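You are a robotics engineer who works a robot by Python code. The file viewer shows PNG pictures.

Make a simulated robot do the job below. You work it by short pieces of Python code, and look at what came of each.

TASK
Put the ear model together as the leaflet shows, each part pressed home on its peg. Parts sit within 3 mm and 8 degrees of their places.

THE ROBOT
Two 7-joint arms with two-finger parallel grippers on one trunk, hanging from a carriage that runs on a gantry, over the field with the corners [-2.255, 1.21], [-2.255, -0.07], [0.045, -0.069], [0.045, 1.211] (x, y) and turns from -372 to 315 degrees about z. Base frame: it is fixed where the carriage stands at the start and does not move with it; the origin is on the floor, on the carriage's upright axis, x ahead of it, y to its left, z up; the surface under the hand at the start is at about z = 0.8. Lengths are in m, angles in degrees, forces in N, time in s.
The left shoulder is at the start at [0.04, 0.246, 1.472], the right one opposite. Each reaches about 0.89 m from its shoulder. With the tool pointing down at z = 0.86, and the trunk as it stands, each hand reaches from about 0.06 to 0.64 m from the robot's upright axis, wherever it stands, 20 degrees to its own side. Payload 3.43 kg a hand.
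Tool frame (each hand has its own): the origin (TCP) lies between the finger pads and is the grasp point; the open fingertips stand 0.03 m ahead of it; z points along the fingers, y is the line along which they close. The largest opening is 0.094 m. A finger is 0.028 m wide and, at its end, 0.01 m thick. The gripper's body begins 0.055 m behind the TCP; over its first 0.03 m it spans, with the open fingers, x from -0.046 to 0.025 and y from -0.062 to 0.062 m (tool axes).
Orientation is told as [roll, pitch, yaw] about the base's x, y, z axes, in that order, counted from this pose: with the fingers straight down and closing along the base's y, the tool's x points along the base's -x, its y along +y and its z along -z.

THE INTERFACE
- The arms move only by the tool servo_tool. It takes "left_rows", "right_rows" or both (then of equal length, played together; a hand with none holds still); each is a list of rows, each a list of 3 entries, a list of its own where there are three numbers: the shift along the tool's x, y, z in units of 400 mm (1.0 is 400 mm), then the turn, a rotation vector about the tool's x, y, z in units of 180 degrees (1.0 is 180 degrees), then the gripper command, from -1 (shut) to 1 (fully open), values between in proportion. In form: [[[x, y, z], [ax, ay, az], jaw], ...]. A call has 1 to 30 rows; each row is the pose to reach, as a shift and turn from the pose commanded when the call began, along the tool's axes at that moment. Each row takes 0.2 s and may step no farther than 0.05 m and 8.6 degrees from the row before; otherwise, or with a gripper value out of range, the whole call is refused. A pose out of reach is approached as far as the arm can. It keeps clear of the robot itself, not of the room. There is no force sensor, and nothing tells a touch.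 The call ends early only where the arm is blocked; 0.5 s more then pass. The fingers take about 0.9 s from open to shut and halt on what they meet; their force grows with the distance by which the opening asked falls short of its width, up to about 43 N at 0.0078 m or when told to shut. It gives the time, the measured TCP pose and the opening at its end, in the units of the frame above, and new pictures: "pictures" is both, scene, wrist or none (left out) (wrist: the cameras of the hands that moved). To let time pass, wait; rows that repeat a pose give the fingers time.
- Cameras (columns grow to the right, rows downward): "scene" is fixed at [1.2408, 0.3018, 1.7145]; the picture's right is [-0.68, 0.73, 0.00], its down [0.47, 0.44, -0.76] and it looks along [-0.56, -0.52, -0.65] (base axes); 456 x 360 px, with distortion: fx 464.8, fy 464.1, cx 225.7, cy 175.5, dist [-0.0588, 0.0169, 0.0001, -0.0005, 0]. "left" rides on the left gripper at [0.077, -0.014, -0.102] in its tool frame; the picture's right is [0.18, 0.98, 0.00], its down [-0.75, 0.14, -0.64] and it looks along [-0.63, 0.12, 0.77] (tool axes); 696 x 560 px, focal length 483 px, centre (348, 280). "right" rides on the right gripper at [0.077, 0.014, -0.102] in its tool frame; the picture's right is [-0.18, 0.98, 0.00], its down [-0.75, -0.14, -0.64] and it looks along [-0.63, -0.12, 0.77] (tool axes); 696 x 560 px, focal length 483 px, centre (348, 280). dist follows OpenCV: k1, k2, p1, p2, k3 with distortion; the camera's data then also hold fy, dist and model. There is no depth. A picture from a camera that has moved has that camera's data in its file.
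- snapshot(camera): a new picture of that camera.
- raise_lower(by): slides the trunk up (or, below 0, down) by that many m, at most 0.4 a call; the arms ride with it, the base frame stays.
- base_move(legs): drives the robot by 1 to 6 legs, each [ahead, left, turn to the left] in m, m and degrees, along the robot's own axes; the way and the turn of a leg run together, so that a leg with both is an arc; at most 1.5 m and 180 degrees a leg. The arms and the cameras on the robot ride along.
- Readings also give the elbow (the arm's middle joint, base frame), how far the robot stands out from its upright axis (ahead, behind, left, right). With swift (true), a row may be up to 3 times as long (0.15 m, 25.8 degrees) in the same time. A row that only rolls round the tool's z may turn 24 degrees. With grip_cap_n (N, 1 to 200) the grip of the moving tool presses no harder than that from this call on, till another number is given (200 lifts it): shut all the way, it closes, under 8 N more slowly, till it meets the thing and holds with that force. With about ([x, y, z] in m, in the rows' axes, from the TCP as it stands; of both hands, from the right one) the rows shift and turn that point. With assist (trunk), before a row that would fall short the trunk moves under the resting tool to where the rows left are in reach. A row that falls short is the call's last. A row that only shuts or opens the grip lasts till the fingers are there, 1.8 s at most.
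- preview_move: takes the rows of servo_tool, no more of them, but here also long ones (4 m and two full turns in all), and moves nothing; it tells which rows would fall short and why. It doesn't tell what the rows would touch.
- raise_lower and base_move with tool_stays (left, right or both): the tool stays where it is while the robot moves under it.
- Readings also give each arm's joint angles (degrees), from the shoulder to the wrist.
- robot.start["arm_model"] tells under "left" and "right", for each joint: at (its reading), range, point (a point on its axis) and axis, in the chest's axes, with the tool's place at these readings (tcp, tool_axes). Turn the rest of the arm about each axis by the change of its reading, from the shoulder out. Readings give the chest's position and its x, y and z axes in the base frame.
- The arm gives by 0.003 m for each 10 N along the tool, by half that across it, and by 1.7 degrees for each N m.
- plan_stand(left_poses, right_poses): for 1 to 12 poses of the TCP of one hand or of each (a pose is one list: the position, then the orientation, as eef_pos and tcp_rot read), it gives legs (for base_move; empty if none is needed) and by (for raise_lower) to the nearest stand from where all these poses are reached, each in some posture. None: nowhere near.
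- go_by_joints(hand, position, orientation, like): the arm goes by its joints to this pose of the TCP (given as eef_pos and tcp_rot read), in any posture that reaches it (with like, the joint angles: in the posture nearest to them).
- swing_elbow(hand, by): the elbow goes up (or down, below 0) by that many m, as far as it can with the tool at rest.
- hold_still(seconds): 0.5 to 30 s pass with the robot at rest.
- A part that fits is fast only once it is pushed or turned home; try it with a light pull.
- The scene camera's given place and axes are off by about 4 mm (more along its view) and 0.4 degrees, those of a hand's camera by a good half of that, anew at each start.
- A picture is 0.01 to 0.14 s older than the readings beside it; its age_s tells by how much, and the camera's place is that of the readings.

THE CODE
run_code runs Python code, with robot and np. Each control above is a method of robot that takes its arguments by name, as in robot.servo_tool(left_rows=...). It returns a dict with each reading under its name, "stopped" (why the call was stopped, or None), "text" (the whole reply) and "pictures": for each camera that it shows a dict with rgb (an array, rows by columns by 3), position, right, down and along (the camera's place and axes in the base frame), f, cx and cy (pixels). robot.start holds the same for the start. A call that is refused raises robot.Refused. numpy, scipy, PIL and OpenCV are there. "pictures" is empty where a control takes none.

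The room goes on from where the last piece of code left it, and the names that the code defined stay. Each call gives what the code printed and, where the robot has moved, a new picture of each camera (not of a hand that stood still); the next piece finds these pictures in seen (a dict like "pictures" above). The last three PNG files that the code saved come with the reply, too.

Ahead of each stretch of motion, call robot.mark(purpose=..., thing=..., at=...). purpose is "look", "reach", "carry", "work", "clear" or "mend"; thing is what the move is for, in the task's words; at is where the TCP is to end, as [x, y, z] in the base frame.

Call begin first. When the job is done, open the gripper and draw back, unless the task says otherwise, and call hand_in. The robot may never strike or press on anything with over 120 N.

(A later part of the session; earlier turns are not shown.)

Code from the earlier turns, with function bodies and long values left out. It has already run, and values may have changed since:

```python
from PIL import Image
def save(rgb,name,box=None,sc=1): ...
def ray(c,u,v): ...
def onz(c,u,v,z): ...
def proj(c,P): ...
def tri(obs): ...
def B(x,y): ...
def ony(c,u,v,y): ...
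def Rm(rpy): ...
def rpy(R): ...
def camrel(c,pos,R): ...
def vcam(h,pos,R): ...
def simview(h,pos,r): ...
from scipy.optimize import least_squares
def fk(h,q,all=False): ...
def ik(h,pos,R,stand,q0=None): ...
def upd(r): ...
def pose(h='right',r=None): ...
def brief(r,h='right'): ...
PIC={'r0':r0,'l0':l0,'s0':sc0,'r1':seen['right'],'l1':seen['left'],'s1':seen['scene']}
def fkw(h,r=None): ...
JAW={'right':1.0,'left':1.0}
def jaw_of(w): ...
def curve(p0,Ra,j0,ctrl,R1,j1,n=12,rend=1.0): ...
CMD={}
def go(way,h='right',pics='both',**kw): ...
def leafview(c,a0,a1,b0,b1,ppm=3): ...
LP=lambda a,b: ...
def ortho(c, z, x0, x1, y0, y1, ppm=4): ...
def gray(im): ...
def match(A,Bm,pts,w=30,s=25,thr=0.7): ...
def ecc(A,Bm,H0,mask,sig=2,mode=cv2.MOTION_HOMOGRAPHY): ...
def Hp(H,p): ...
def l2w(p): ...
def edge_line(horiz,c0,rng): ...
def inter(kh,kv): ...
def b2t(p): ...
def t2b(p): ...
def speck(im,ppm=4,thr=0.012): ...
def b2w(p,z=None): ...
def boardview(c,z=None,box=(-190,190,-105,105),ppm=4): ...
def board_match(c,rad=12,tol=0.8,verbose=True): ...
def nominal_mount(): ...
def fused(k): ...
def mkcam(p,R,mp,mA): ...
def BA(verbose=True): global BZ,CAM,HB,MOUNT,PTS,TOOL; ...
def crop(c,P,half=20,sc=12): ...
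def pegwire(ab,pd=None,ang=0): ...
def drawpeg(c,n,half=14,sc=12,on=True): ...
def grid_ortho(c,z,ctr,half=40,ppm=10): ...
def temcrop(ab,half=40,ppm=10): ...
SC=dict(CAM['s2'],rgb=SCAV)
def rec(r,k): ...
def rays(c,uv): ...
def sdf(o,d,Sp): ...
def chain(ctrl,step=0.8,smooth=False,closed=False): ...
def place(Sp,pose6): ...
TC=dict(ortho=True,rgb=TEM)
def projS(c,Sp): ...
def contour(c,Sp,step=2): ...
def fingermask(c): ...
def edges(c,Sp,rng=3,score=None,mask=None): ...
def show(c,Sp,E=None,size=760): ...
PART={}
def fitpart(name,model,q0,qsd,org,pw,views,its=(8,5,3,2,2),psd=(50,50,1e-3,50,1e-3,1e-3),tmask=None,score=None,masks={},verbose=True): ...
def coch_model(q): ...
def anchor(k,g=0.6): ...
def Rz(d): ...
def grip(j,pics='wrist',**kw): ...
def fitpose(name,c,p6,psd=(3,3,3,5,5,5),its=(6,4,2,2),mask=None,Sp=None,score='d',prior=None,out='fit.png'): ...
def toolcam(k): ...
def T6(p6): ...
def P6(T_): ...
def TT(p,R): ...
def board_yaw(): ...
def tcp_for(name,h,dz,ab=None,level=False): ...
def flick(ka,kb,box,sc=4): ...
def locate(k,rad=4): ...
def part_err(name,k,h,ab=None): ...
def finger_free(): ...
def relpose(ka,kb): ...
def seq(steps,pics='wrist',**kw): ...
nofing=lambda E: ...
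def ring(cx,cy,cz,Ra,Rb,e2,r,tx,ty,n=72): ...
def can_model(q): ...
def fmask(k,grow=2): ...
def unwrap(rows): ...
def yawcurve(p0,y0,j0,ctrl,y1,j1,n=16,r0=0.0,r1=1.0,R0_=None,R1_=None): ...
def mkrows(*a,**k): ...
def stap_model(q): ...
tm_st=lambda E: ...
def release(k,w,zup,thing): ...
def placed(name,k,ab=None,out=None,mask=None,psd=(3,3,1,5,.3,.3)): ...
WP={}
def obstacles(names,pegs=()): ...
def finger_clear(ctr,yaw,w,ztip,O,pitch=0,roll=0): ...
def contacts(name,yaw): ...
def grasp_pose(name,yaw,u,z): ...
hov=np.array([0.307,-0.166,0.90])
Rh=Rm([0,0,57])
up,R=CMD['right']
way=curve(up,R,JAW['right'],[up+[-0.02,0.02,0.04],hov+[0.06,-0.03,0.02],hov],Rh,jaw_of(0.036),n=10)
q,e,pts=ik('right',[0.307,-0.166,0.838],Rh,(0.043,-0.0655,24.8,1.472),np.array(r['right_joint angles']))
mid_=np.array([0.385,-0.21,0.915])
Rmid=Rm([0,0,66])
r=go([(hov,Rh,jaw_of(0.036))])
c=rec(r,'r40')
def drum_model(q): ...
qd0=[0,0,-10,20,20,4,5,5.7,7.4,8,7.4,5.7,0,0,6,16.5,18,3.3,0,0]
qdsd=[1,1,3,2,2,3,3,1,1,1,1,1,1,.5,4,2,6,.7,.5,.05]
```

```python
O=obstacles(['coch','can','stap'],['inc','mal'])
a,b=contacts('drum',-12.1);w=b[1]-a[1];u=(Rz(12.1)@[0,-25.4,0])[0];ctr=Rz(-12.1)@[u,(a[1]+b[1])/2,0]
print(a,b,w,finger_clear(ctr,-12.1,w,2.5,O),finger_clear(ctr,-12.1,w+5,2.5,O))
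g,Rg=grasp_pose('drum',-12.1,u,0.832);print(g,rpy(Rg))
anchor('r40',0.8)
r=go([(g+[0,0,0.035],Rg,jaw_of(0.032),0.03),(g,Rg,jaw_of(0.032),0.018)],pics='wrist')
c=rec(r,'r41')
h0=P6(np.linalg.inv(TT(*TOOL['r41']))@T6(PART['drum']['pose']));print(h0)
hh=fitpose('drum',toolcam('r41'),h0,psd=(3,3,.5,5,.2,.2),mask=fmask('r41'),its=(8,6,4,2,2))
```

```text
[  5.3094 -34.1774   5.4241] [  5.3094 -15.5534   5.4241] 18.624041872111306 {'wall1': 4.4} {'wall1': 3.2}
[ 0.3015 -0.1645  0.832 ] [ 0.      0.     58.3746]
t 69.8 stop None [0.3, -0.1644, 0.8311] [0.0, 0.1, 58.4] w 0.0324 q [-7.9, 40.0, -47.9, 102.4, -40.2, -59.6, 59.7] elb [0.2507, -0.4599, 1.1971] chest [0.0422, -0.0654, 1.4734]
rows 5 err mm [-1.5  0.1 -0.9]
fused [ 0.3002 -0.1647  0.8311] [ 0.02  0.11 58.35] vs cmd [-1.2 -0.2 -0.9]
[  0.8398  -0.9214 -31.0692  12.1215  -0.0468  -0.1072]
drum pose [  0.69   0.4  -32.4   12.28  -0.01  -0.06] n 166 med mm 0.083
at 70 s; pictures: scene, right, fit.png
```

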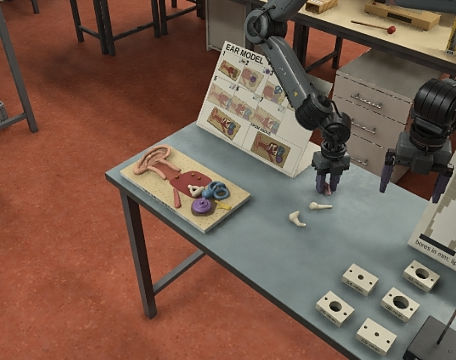

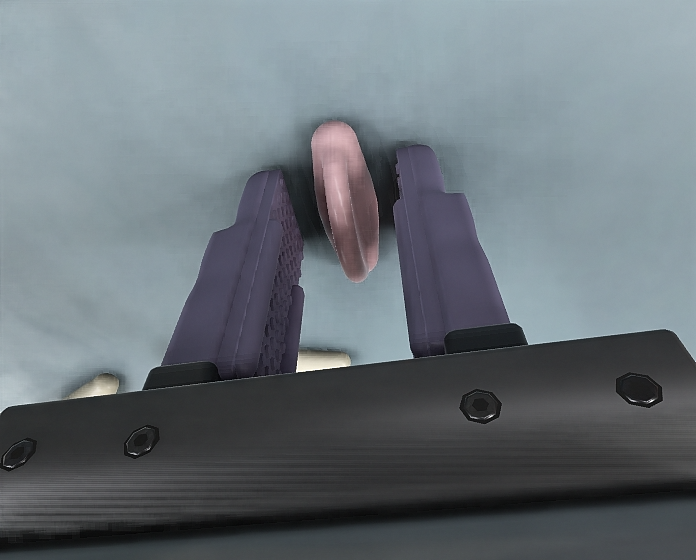

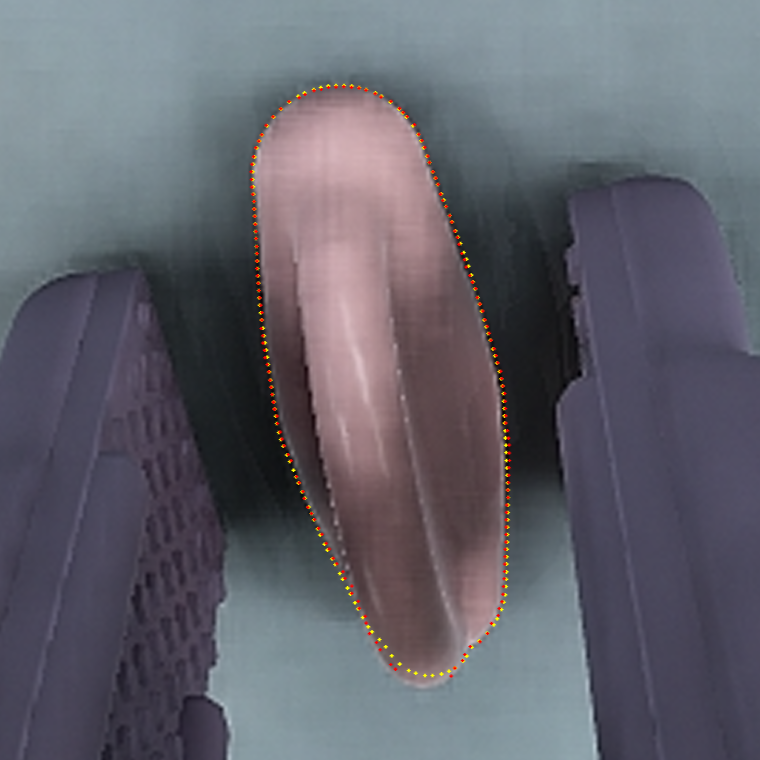

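```python
def fitpart2(name,model,q0,qsd,org,pw,views,its=(3,2,2),tmask=None,score=None,masks={},vsd={},tw=0.7):
    q0=np.array(q0,float);qsd=np.array(qsd,float);nq=len(q0);x=np.zeros(nq+4+3*len(views));pw=np.array(pw,float)
    tp_=np.array([org[1],org[0],0,0,0,0.]);cams={k:(CAM[k] if k!='S' else SC) for k in views}
    def un(x):
        p=pw.copy();p[[0,1,3]]+=x[nq:nq+3]*50
        return model(q0+x[:nq]*qsd),{k:p+np.r_[x[nq+4+3*i:nq+7+3*i]*vsd.get(k,0.12),0,0,0] for i,k in enumerate(views)},x[nq+3]*0.3+0.1,p
    for rg in its:
        Sp,pv,bias,_=un(x)
        E={k:edges(cams[k],place(Sp,pv[k]),rg if k!='S' else min(rg,2),score,masks.get(k)) for k in views}
        St=place(Sp,tp_);St[:,3]+=bias;ET=edges(TC,St,max(rg,4),mask=tmask)
        RY={k:rays(cams[k],E[k]) for k in views};RT=rays(TC,ET)
        def res(x,parts=False):
            Sp,pv,bias,_=un(x)
            out={k:sdf(*RY[k],place(Sp,pv[k]))/(0.5 if k!='S' else 2.0) for k in views};out['T']=(sdf(*RT,place(Sp,tp_))-bias)/tw;out['p']=x*0.3
            return out if parts else np.concatenate(list(out.values()))
        s=least_squares(res,x,loss='soft_l1',f_scale=0.5,max_nfev=15);x=s.x
    Sp,pv,bias,p6=un(x);q=q0+x[:nq]*qsd
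    PART[name]=dict(model=model,q=q,Sp=Sp,org=np.array(org,float),pose=p6,bias=bias,score=score,pv=pv)
    print(name,'q',q.round(2),'\npose',p6.round(2),'bias',round(bias,2),{k:(len(v),round(float(np.median(np.abs(v))),2)) for k,v in res(x,True).items()},{k:(pv[k]-p6)[:3].round(2) for k in views})
    St=place(Sp,tp_);St[:,3]+=bias
    ims=[show(TC,St,ET,520)]+[show(cams[k],place(Sp,pv[k]),E[k],520) for k in views]
    while len(ims)%3: ims.append(ims[0]*0)
    save(np.vstack([np.hstack(ims[i:i+3]) for i in range(0,len(ims),3)]),'fit.png')
    return PART[name]
def drum_model2(q):
    ox,oy,ang,L,z0,z1,r0_,r1_,r2_,az,Ra,Rv,ar=q
    return drum_model([ox,oy,ang,L,L,z0,z1,r0_,r1_,r2_,r1_,r0_,0,0,az,Ra,Rv,ar,0,0])
vs=['r41','r40','r39','r2']
P_=fitpart2('drum',drum_model2,[0,0,-12.1,19.3,4.6,5.4,6.6,8.3,9.3,7.5,18.4,17,3.5],[.5,.5,1,1,2,2,.5,.5,.5,3,1,3,.3],(-25.4,0),PART['drum']['pose'],vs,its=(5,4,3,2,2),score=(1,-0.7,-0.3),masks={k:fmask(k) for k in vs[:3]},vsd={k:0.2 for k in vs})
h41=P6(np.linalg.inv(TT(*TOOL['r41']))@T6(P_['pv']['r41']));print(h41)
```

```text
drum q [ -0.06  -0.02 -12.1   19.44   2.98   3.84   6.7    8.36   9.42   5.63
  19.33  18.72   3.25] 
pose [ 300.85 -163.65  800.     70.57    0.     -0.  ] bias -0.17 {'r41': (173, 0.16), 'r40': (138, 0.12), 'r39': (146, 0.15), 'r2': (61, 0.25), 'T': (224, 0.18), 'p': (29, 0.23)} {'r41': array([-0.21,  0.2 , -0.87]), 'r40': array([ 0.98, -0.32,  0.37]), 'r39': array([-0.11, -0.34, -0.16]), 'r2': array([-0.04,  0.65,  0.2 ])}
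[  1.31     0.2892 -31.9403  12.2177  -0.0469  -0.1071]
at 70 s; pictures: fit.png
```

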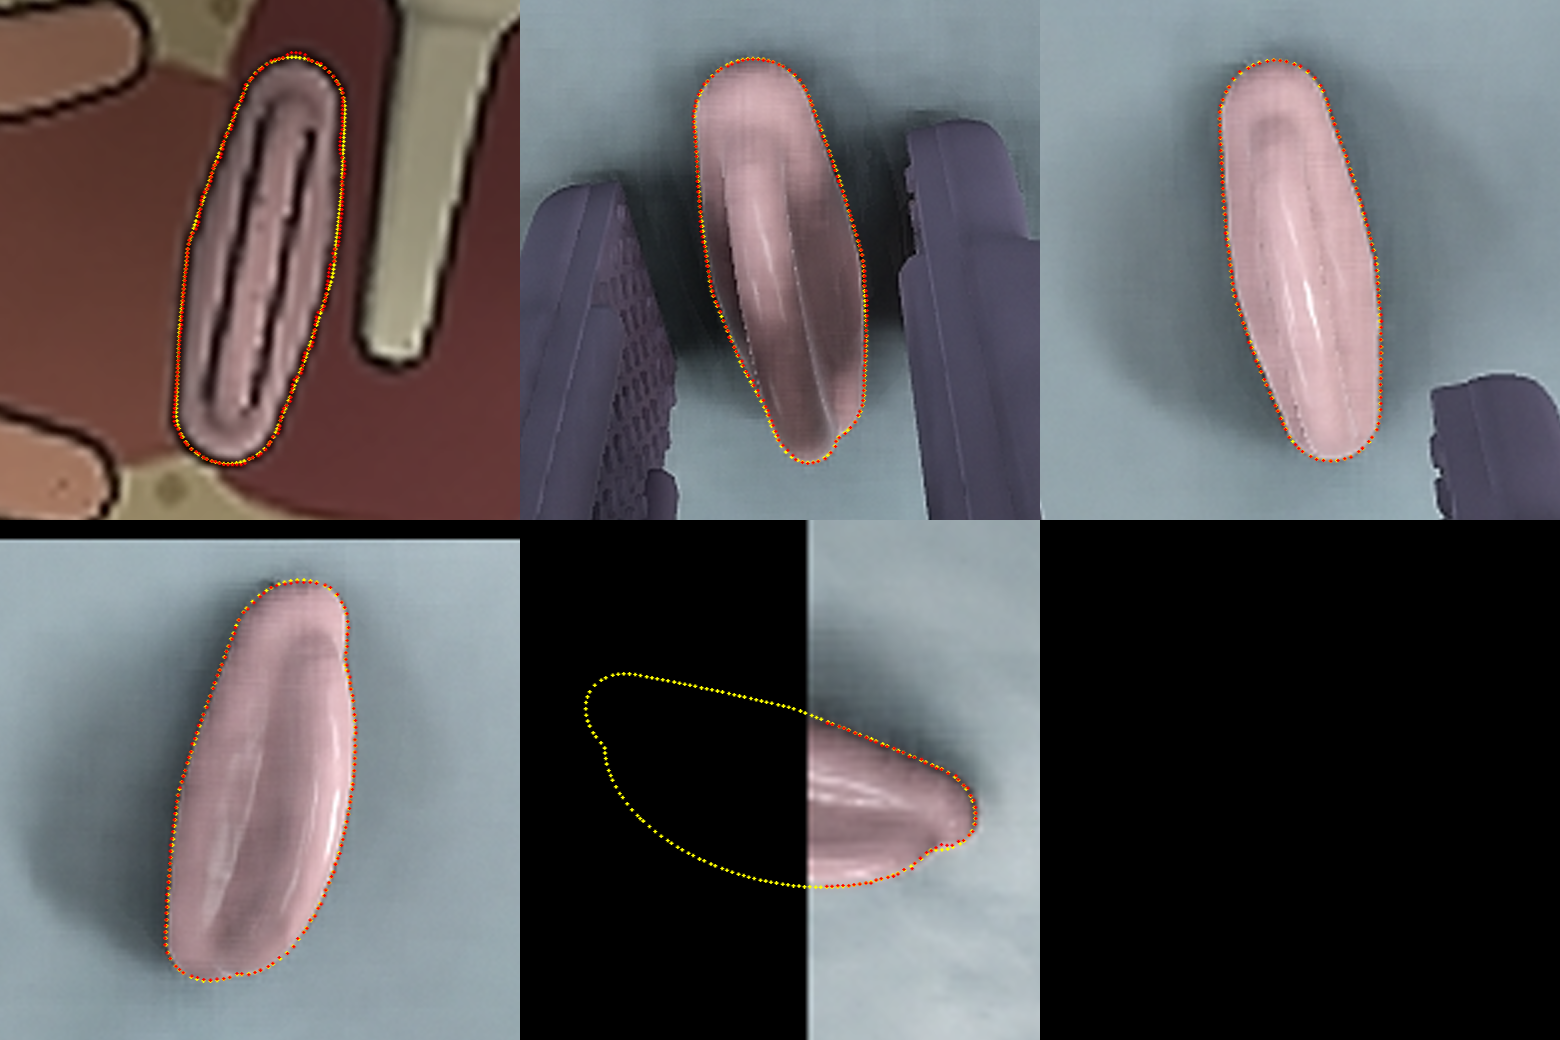

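```python
r=grip(-1.0);c=rec(r,'r42')
hd=fitpose('drum',toolcam('r42'),h41,psd=(3,3,.3,5,1,.3),mask=fmask('r42'),its=(4,3,2,2));flick('r41','r42',(260,100,440,300),4)
```

```text
t 70.8 stop None [0.3002, -0.1642, 0.8312] [0.0, 0.1, 58.4] w 0.0159 q [-7.9, 40.0, -47.8, 102.4, -40.2, -59.6, 59.6] elb [0.2516, -0.4615, 1.1977] chest [0.0422, -0.0654, 1.4734]
fused [ 0.3008 -0.1646  0.8312] [ 0.01  0.09 58.37] vs cmd [-0.7 -0.1 -0.8]
drum pose [  1.25   0.2  -31.86  13.29   0.17  -0.11] n 63 med mm 0.054
at 71 s; pictures: scene, right, fit.png, a.png
```

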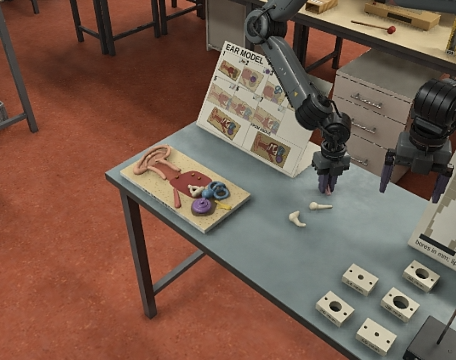

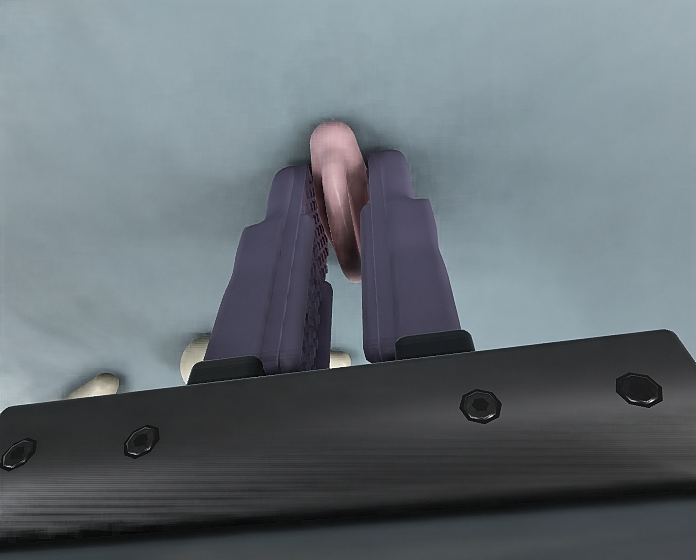

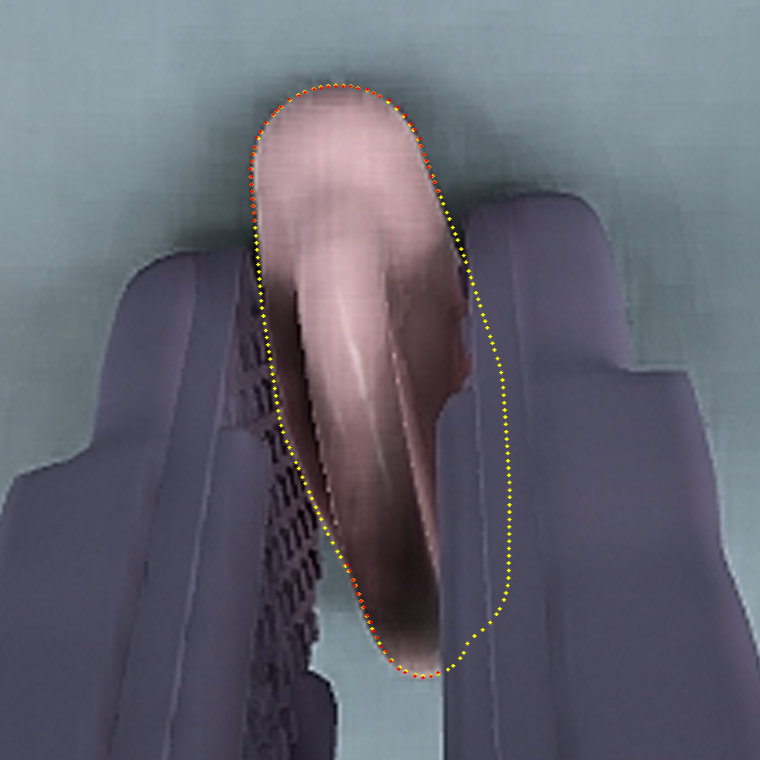

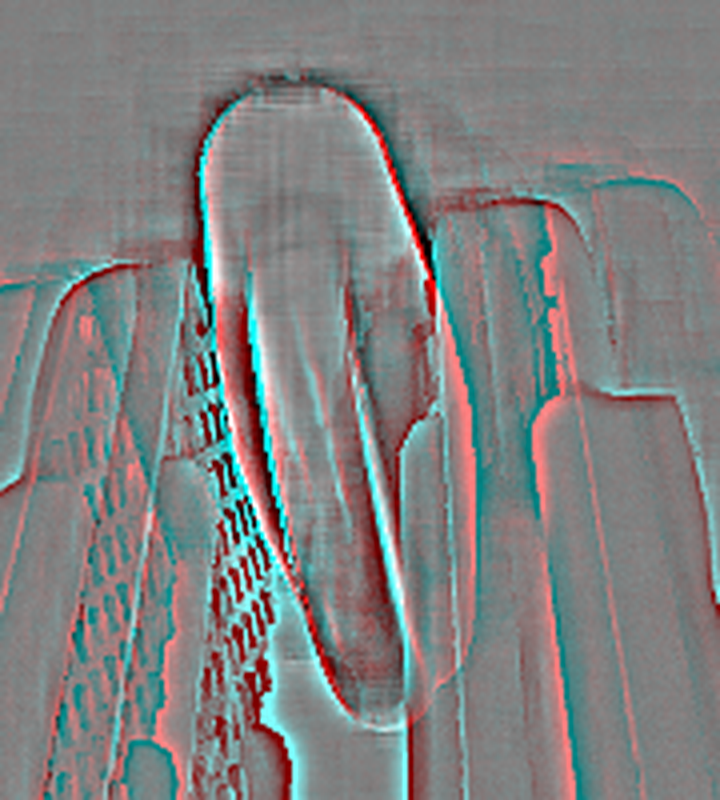

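```python
hdr=np.array([1.1,0.1,-31.6,13.0,0,0]);abd=PART['drum']['org']+[0.3,0.3]
anchor('r42',0.5)
tp,Rt=tcp_for('drum',hdr,33,abd);print(tp,rpy(Rt))
robot.mark(purpose='carry',thing='eardrum',at=[float(tp[0]),float(tp[1]),0.8515])
p,R=CMD['right'];a=p+[0,0,0.025];b=tp+[0,0,0.035]
way=[(a,R,-1.0,0.025)]+yawcurve(a,rpy(R)[2],-1,[a+[0.02,0,0.08],b+[-0.02,0.02,0.04],b],rpy(Rt)[2],-1)+[(tp,Rt,-1.0,0.015)]
r=go(way)
c=rec(r,'r43');locate('r43')
hh=fitpose('drum',toolcam('r43'),hdr,psd=(3,3,.3,5,1,.3),mask=fmask('r43'),its=(4,3,2,2),score=(0.1,0.5,0.5));part_err('drum','r43',hdr,abd);flick('r42','r43',(260,100,440,300),4)
```

```text
[ 0.5758 -0.5054  0.8646] [  0.       0.     -12.5631]
t 74.8 stop None [0.5756, -0.5047, 0.8634] [0.2, 0.0, -12.5] w 0.0159 q [-0.6, 52.3, -6.5, 53.8, -60.7, -25.5, 86.3] elb [0.3213, -0.4995, 1.2618] chest [0.0422, -0.0654, 1.4734]
rows 17 err mm [-0.2  0.7 -1.2]
fused [ 0.5759 -0.5049  0.8635] [  0.24   0.02 -12.46] vs cmd [ 0.1  0.4 -1.1]
speckles 30 of 35 shift [-0.7  0.3] rms 0.21
located [ 0.5758 -0.5045  0.8631] [  0.19   0.08 -12.46] corr [-0.1   0.43 -0.44 -0.04  0.07 -0.01] vs cmd [ 0.02  0.87 -1.52]
drum pose [  1.09   0.56 -31.63  14.37   0.29  -0.01] n 57 med mm 0.06
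drum off place: dx -0.00 dy 0.99 dz(above table rest) 31.48 yaw 0.10 roll 0.20 pitch 0.04
at 75 s; pictures: scene, right, fit.png, a.png
```

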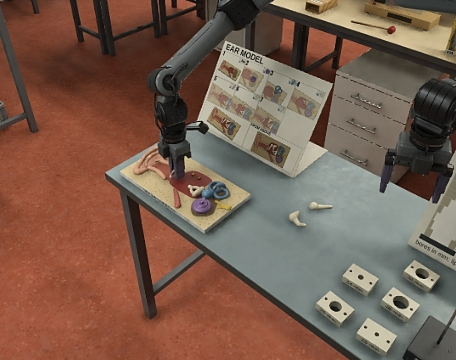

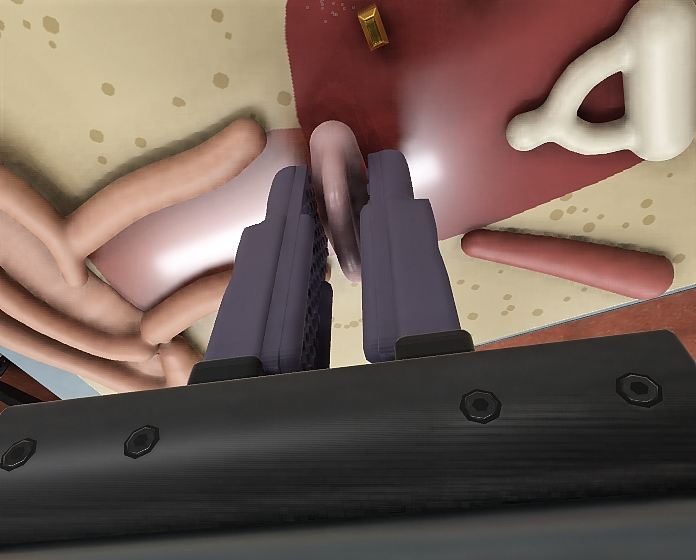

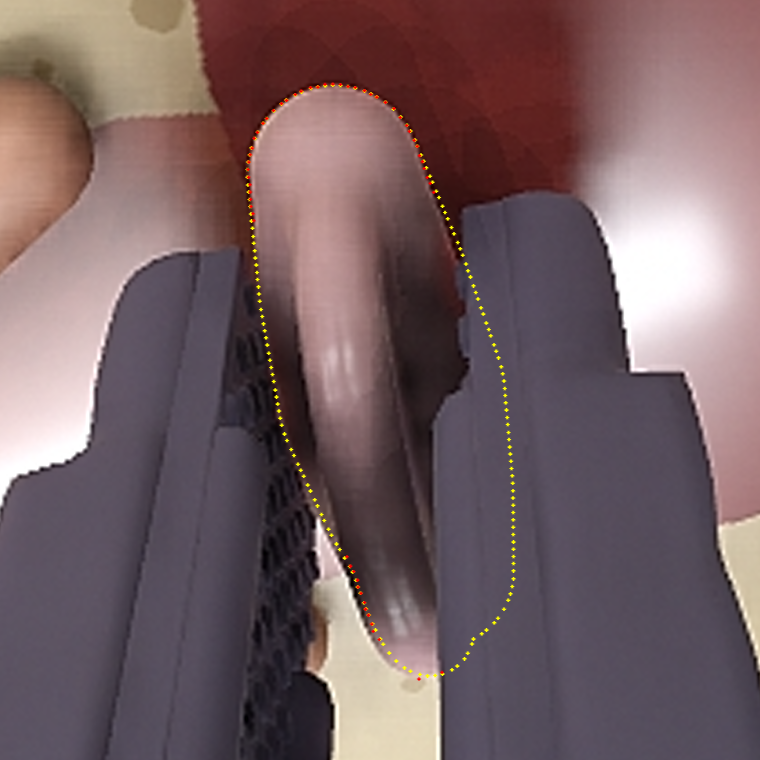

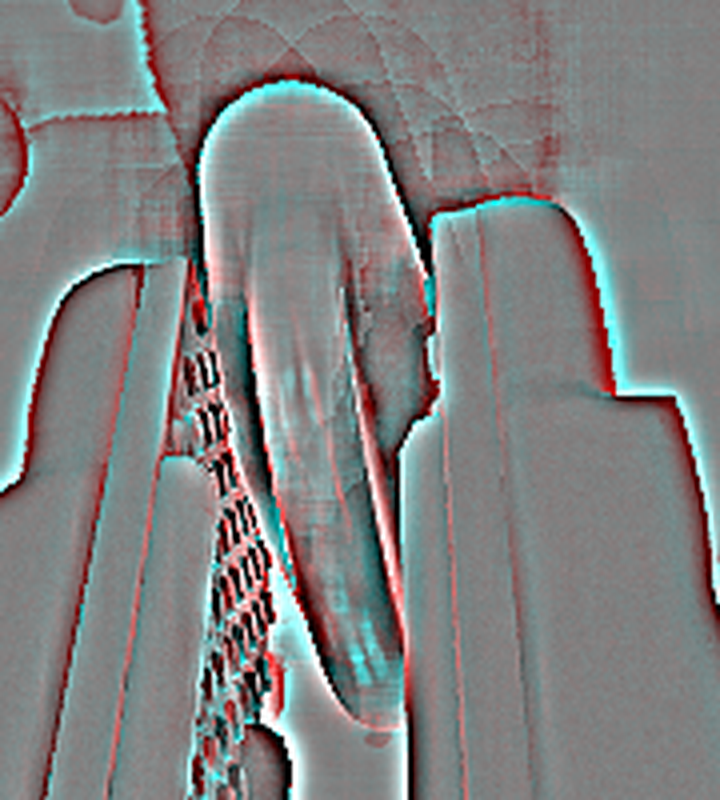

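```python
anchor('r43',0.75)
robot.mark(purpose='work',thing='eardrum',at=[float(tp[0]),float(tp[1]),0.8515])
t1,Rt=tcp_for('drum',hdr,29,abd);t2,_=tcp_for('drum',hdr,23,abd)
r=go([(t1,Rt,-1.0,0.003),(t2,Rt,-1.0,0.003)],pics='wrist',ease=False)
c=rec(r,'r44');locate('r44')
part_err('drum','r44',hdr,abd);flick('r43','r44',(260,100,440,300),4)
```

```text
t 75.7 stop None [0.5753, -0.5072, 0.8552] [0.2, -0.1, -12.5] w 0.0159 q [0.6, 51.5, -7.4, 51.5, -59.5, -25.4, 84.6] elb [0.3234, -0.4983, 1.2601] chest [0.0423, -0.0655, 1.4734]
rows 3 err mm [-0.5 -1.8  0.6]
fused [ 0.5761 -0.5068  0.8556] [  0.17  -0.04 -12.5 ] vs cmd [ 0.3 -1.4  1. ]
speckles 28 of 31 shift [-1.2 -0. ] rms 0.25
located [ 0.5762 -0.5055  0.8556] [  0.14   0.01 -12.48] corr [ 0.15  1.27  0.   -0.01  0.06  0.02] vs cmd [ 0.47 -0.15  1.01]
drum off place: dx 0.48 dy -0.07 dz(above table rest) 24.01 yaw 0.08 roll 0.14 pitch -0.02
at 76 s; pictures: scene, right, a.png
```

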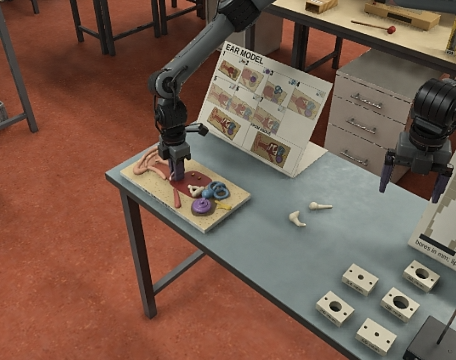

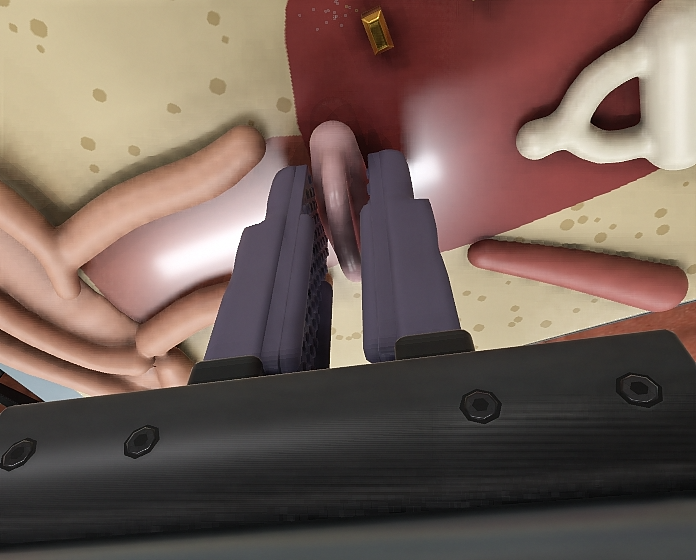

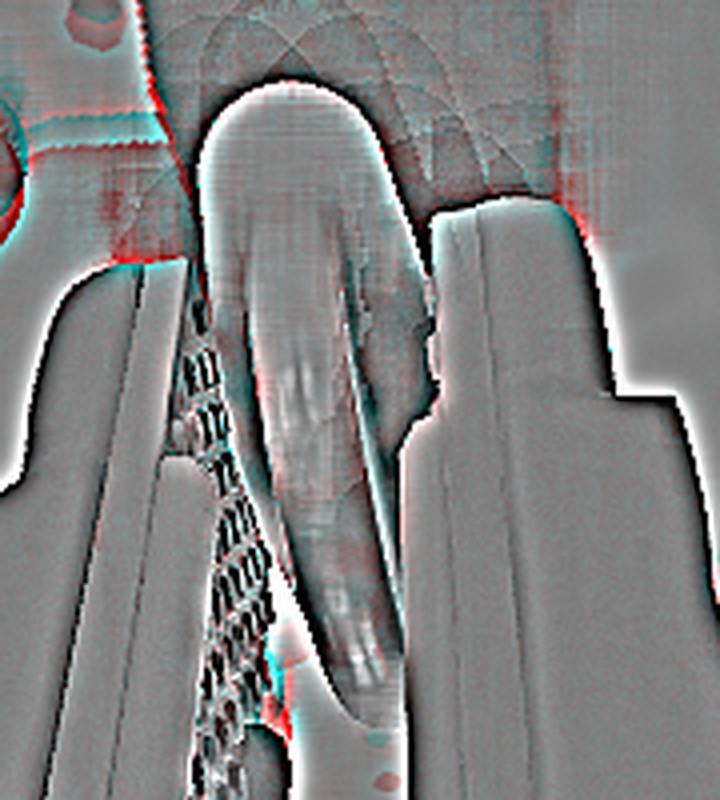

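```python
t2,_=tcp_for('drum',hdr,15,abd)
r=go([(t2,Rt,-1.0,0.003)],pics='wrist',ease=False)
c=rec(r,'r45');locate('r45')
part_err('drum','r45',hdr,abd);flick('r44','r45',(260,100,440,300),4)
pi_=onz(SC,297,218,0.808);pm_=onz(SC,320,206,0.806);print(pi_,pm_)
save(np.vstack([np.hstack([grid_ortho(SC,0.808,pi_,45,6),grid_ortho(CAM['r1'],0.808,pi_,45,6),temcrop((36,-26),45,6)]),np.hstack([grid_ortho(SC,0.806,pm_,45,6),grid_ortho(CAM['r40'],0.806,pm_,45,6),temcrop((0,-20),45,6)])]),'b.png')
```

```text
t 76.5 stop None [0.5759, -0.5064, 0.8511] [0.2, 0.1, -12.5] w 0.0158 q [1.5, 51.0, -8.0, 50.2, -59.2, -25.3, 83.7] elb [0.3276, -0.4923, 1.2584] chest [0.0424, -0.0658, 1.4737]
rows 3 err mm [ 0.1 -1.   4.5]
fused [ 0.5764 -0.5058  0.8518] [  0.22   0.16 -12.42] vs cmd [ 0.7 -0.5  5.2]
speckles 27 of 29 shift [0. 0.] rms 0.19
located [ 0.5766 -0.5058  0.8519] [  0.17   0.18 -12.44] corr [ 0.16  0.1   0.1  -0.04  0.03 -0.01] vs cmd [ 0.82 -0.38  5.25]
drum off place: dx 0.74 dy -0.27 dz(above table rest) 20.25 yaw 0.12 roll 0.20 pitch 0.14
[ 0.4597 -0.1526  0.808 ] [ 0.3759 -0.134   0.806 ]
at 77 s; pictures: scene, right, a.png, b.png
```

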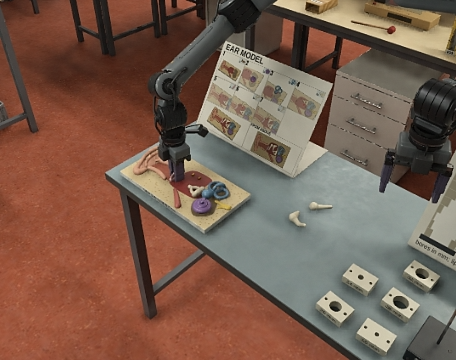

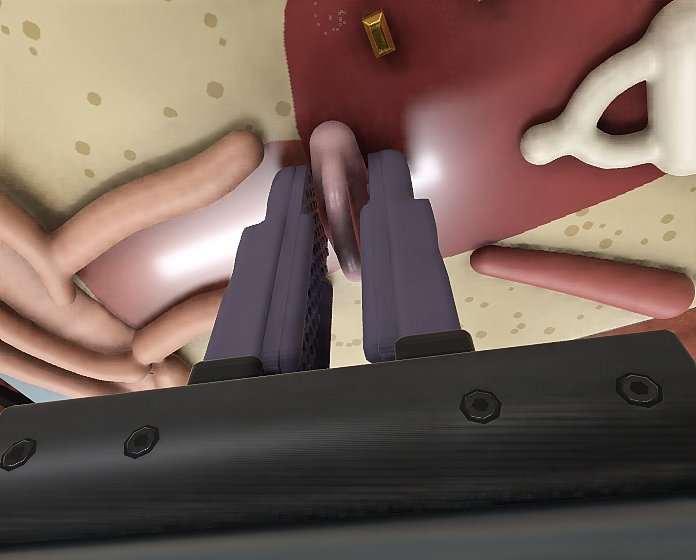

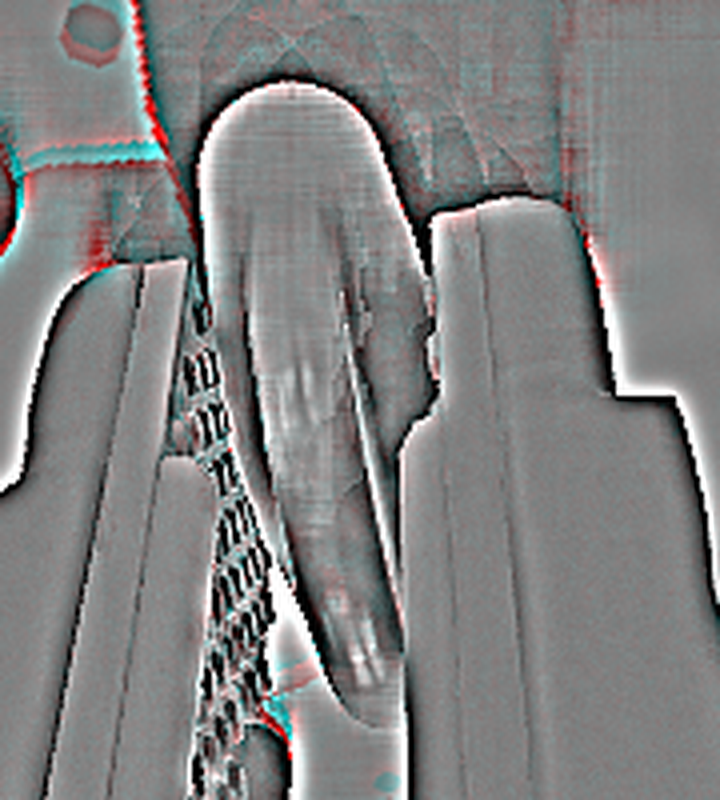

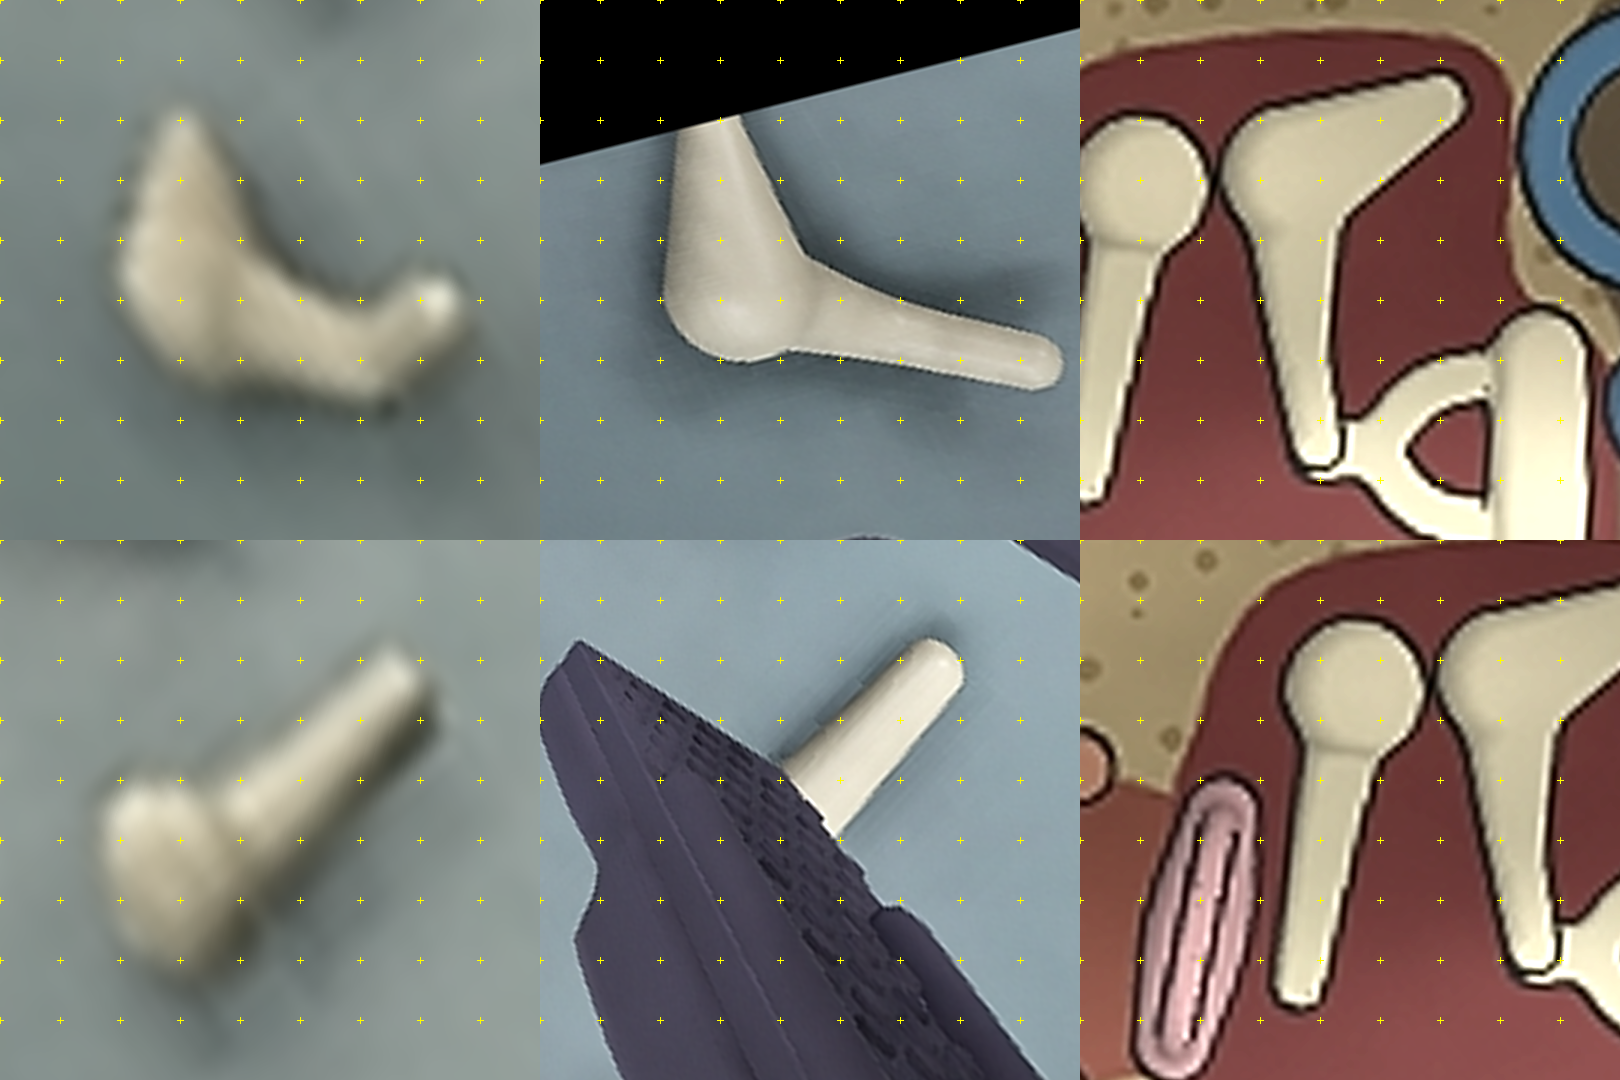

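```python
def inc_model(q):
    B_,Sh,K1,K2,K3,K4=np.array(q).reshape(6,4)
    return np.vstack([chain([B_,Sh],24),chain([B_,K1,K2,K3,K4],10)])
qi0=[0,-0.3,6,11.4, -12.3,24.5,4,4.5, 11.8,0.6,5,7, 31,2.6,4,5, 38,3.3,12,4.5, 45,4.1,15,4.2];qisd=[1,1,4,1, 1,1,4,1, 3,1,4,1, 4,1,4,1, 3,1,5,1, 1,1,5,1]
tm_i=lambda E:(t2b(E)[:,1]<-3)|(t2b(E)[:,0]<35)
P_=fitpart('inc',inc_model,qi0,qisd,(26.2,-42.3),[464.5,-164,800,72,0,0],['r1','r39','r40','S'],its=(8,6,4,3,2),tmask=tm_i,score=(1,0.3,-0.3),masks={k:fmask(k) for k in('r39','r40')})
Image.open('fit.png').save('a.png')
def mal_model(q):
    H_,K1,K2,K3=np.array(q).reshape(4,4)
    return np.vstack([[H_],chain([K1,K2,K3],16)])
qm0=[0,0,6,11.6, 6,-1.6,5,6.3, 28,-5.8,4,5, 49.5,-9.5,3,4.2];qmsd=[1,1,4,1, .1,1,4,1, .1,1,4,1, 1,1,4,1]
P_=fitpart('mal',mal_model,qm0,qmsd,(0.8,-40.1),[385,-151,800,142,0,0],['r39','r40','r0','S'],its=(8,6,4,3,2),score=(1,0.3,-0.3),masks={k:fmask(k) for k in('r39','r40','r0')})
```

```text
inc q [  0.14  -0.21   8.18  11.74 -11.86  24.73   3.98   4.76   9.31   0.49
   5.1    7.91  28.83   1.36   4.68   5.26  38.36   3.07  12.2    4.77
  44.89   4.02  16.06   4.42] 
pose [ 462.89 -164.57  800.     71.55    0.      0.  ] bias 0.2 {'r1': (123, 0.22), 'r39': (92, 0.25), 'r40': (41, 0.22), 'S': (46, 0.54), 'T': (330, 0.17), 'p': (31, 0.17)}
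mal q [ 0.01 -0.04  7.24 11.71  6.   -1.39  6.31  6.7  28.   -5.71  5.82  5.2
 49.07 -9.39  5.25  4.25] 
pose [ 388.15 -148.25  800.    145.84    0.      0.  ] bias 0.49 {'r39': (30, 0.14), 'r40': (66, 0.12), 'r0': (0, nan), 'S': (50, 0.67), 'T': (292, 0.25), 'p': (23, 0.09)}
at 77 s; pictures: a.png, fit.png
```

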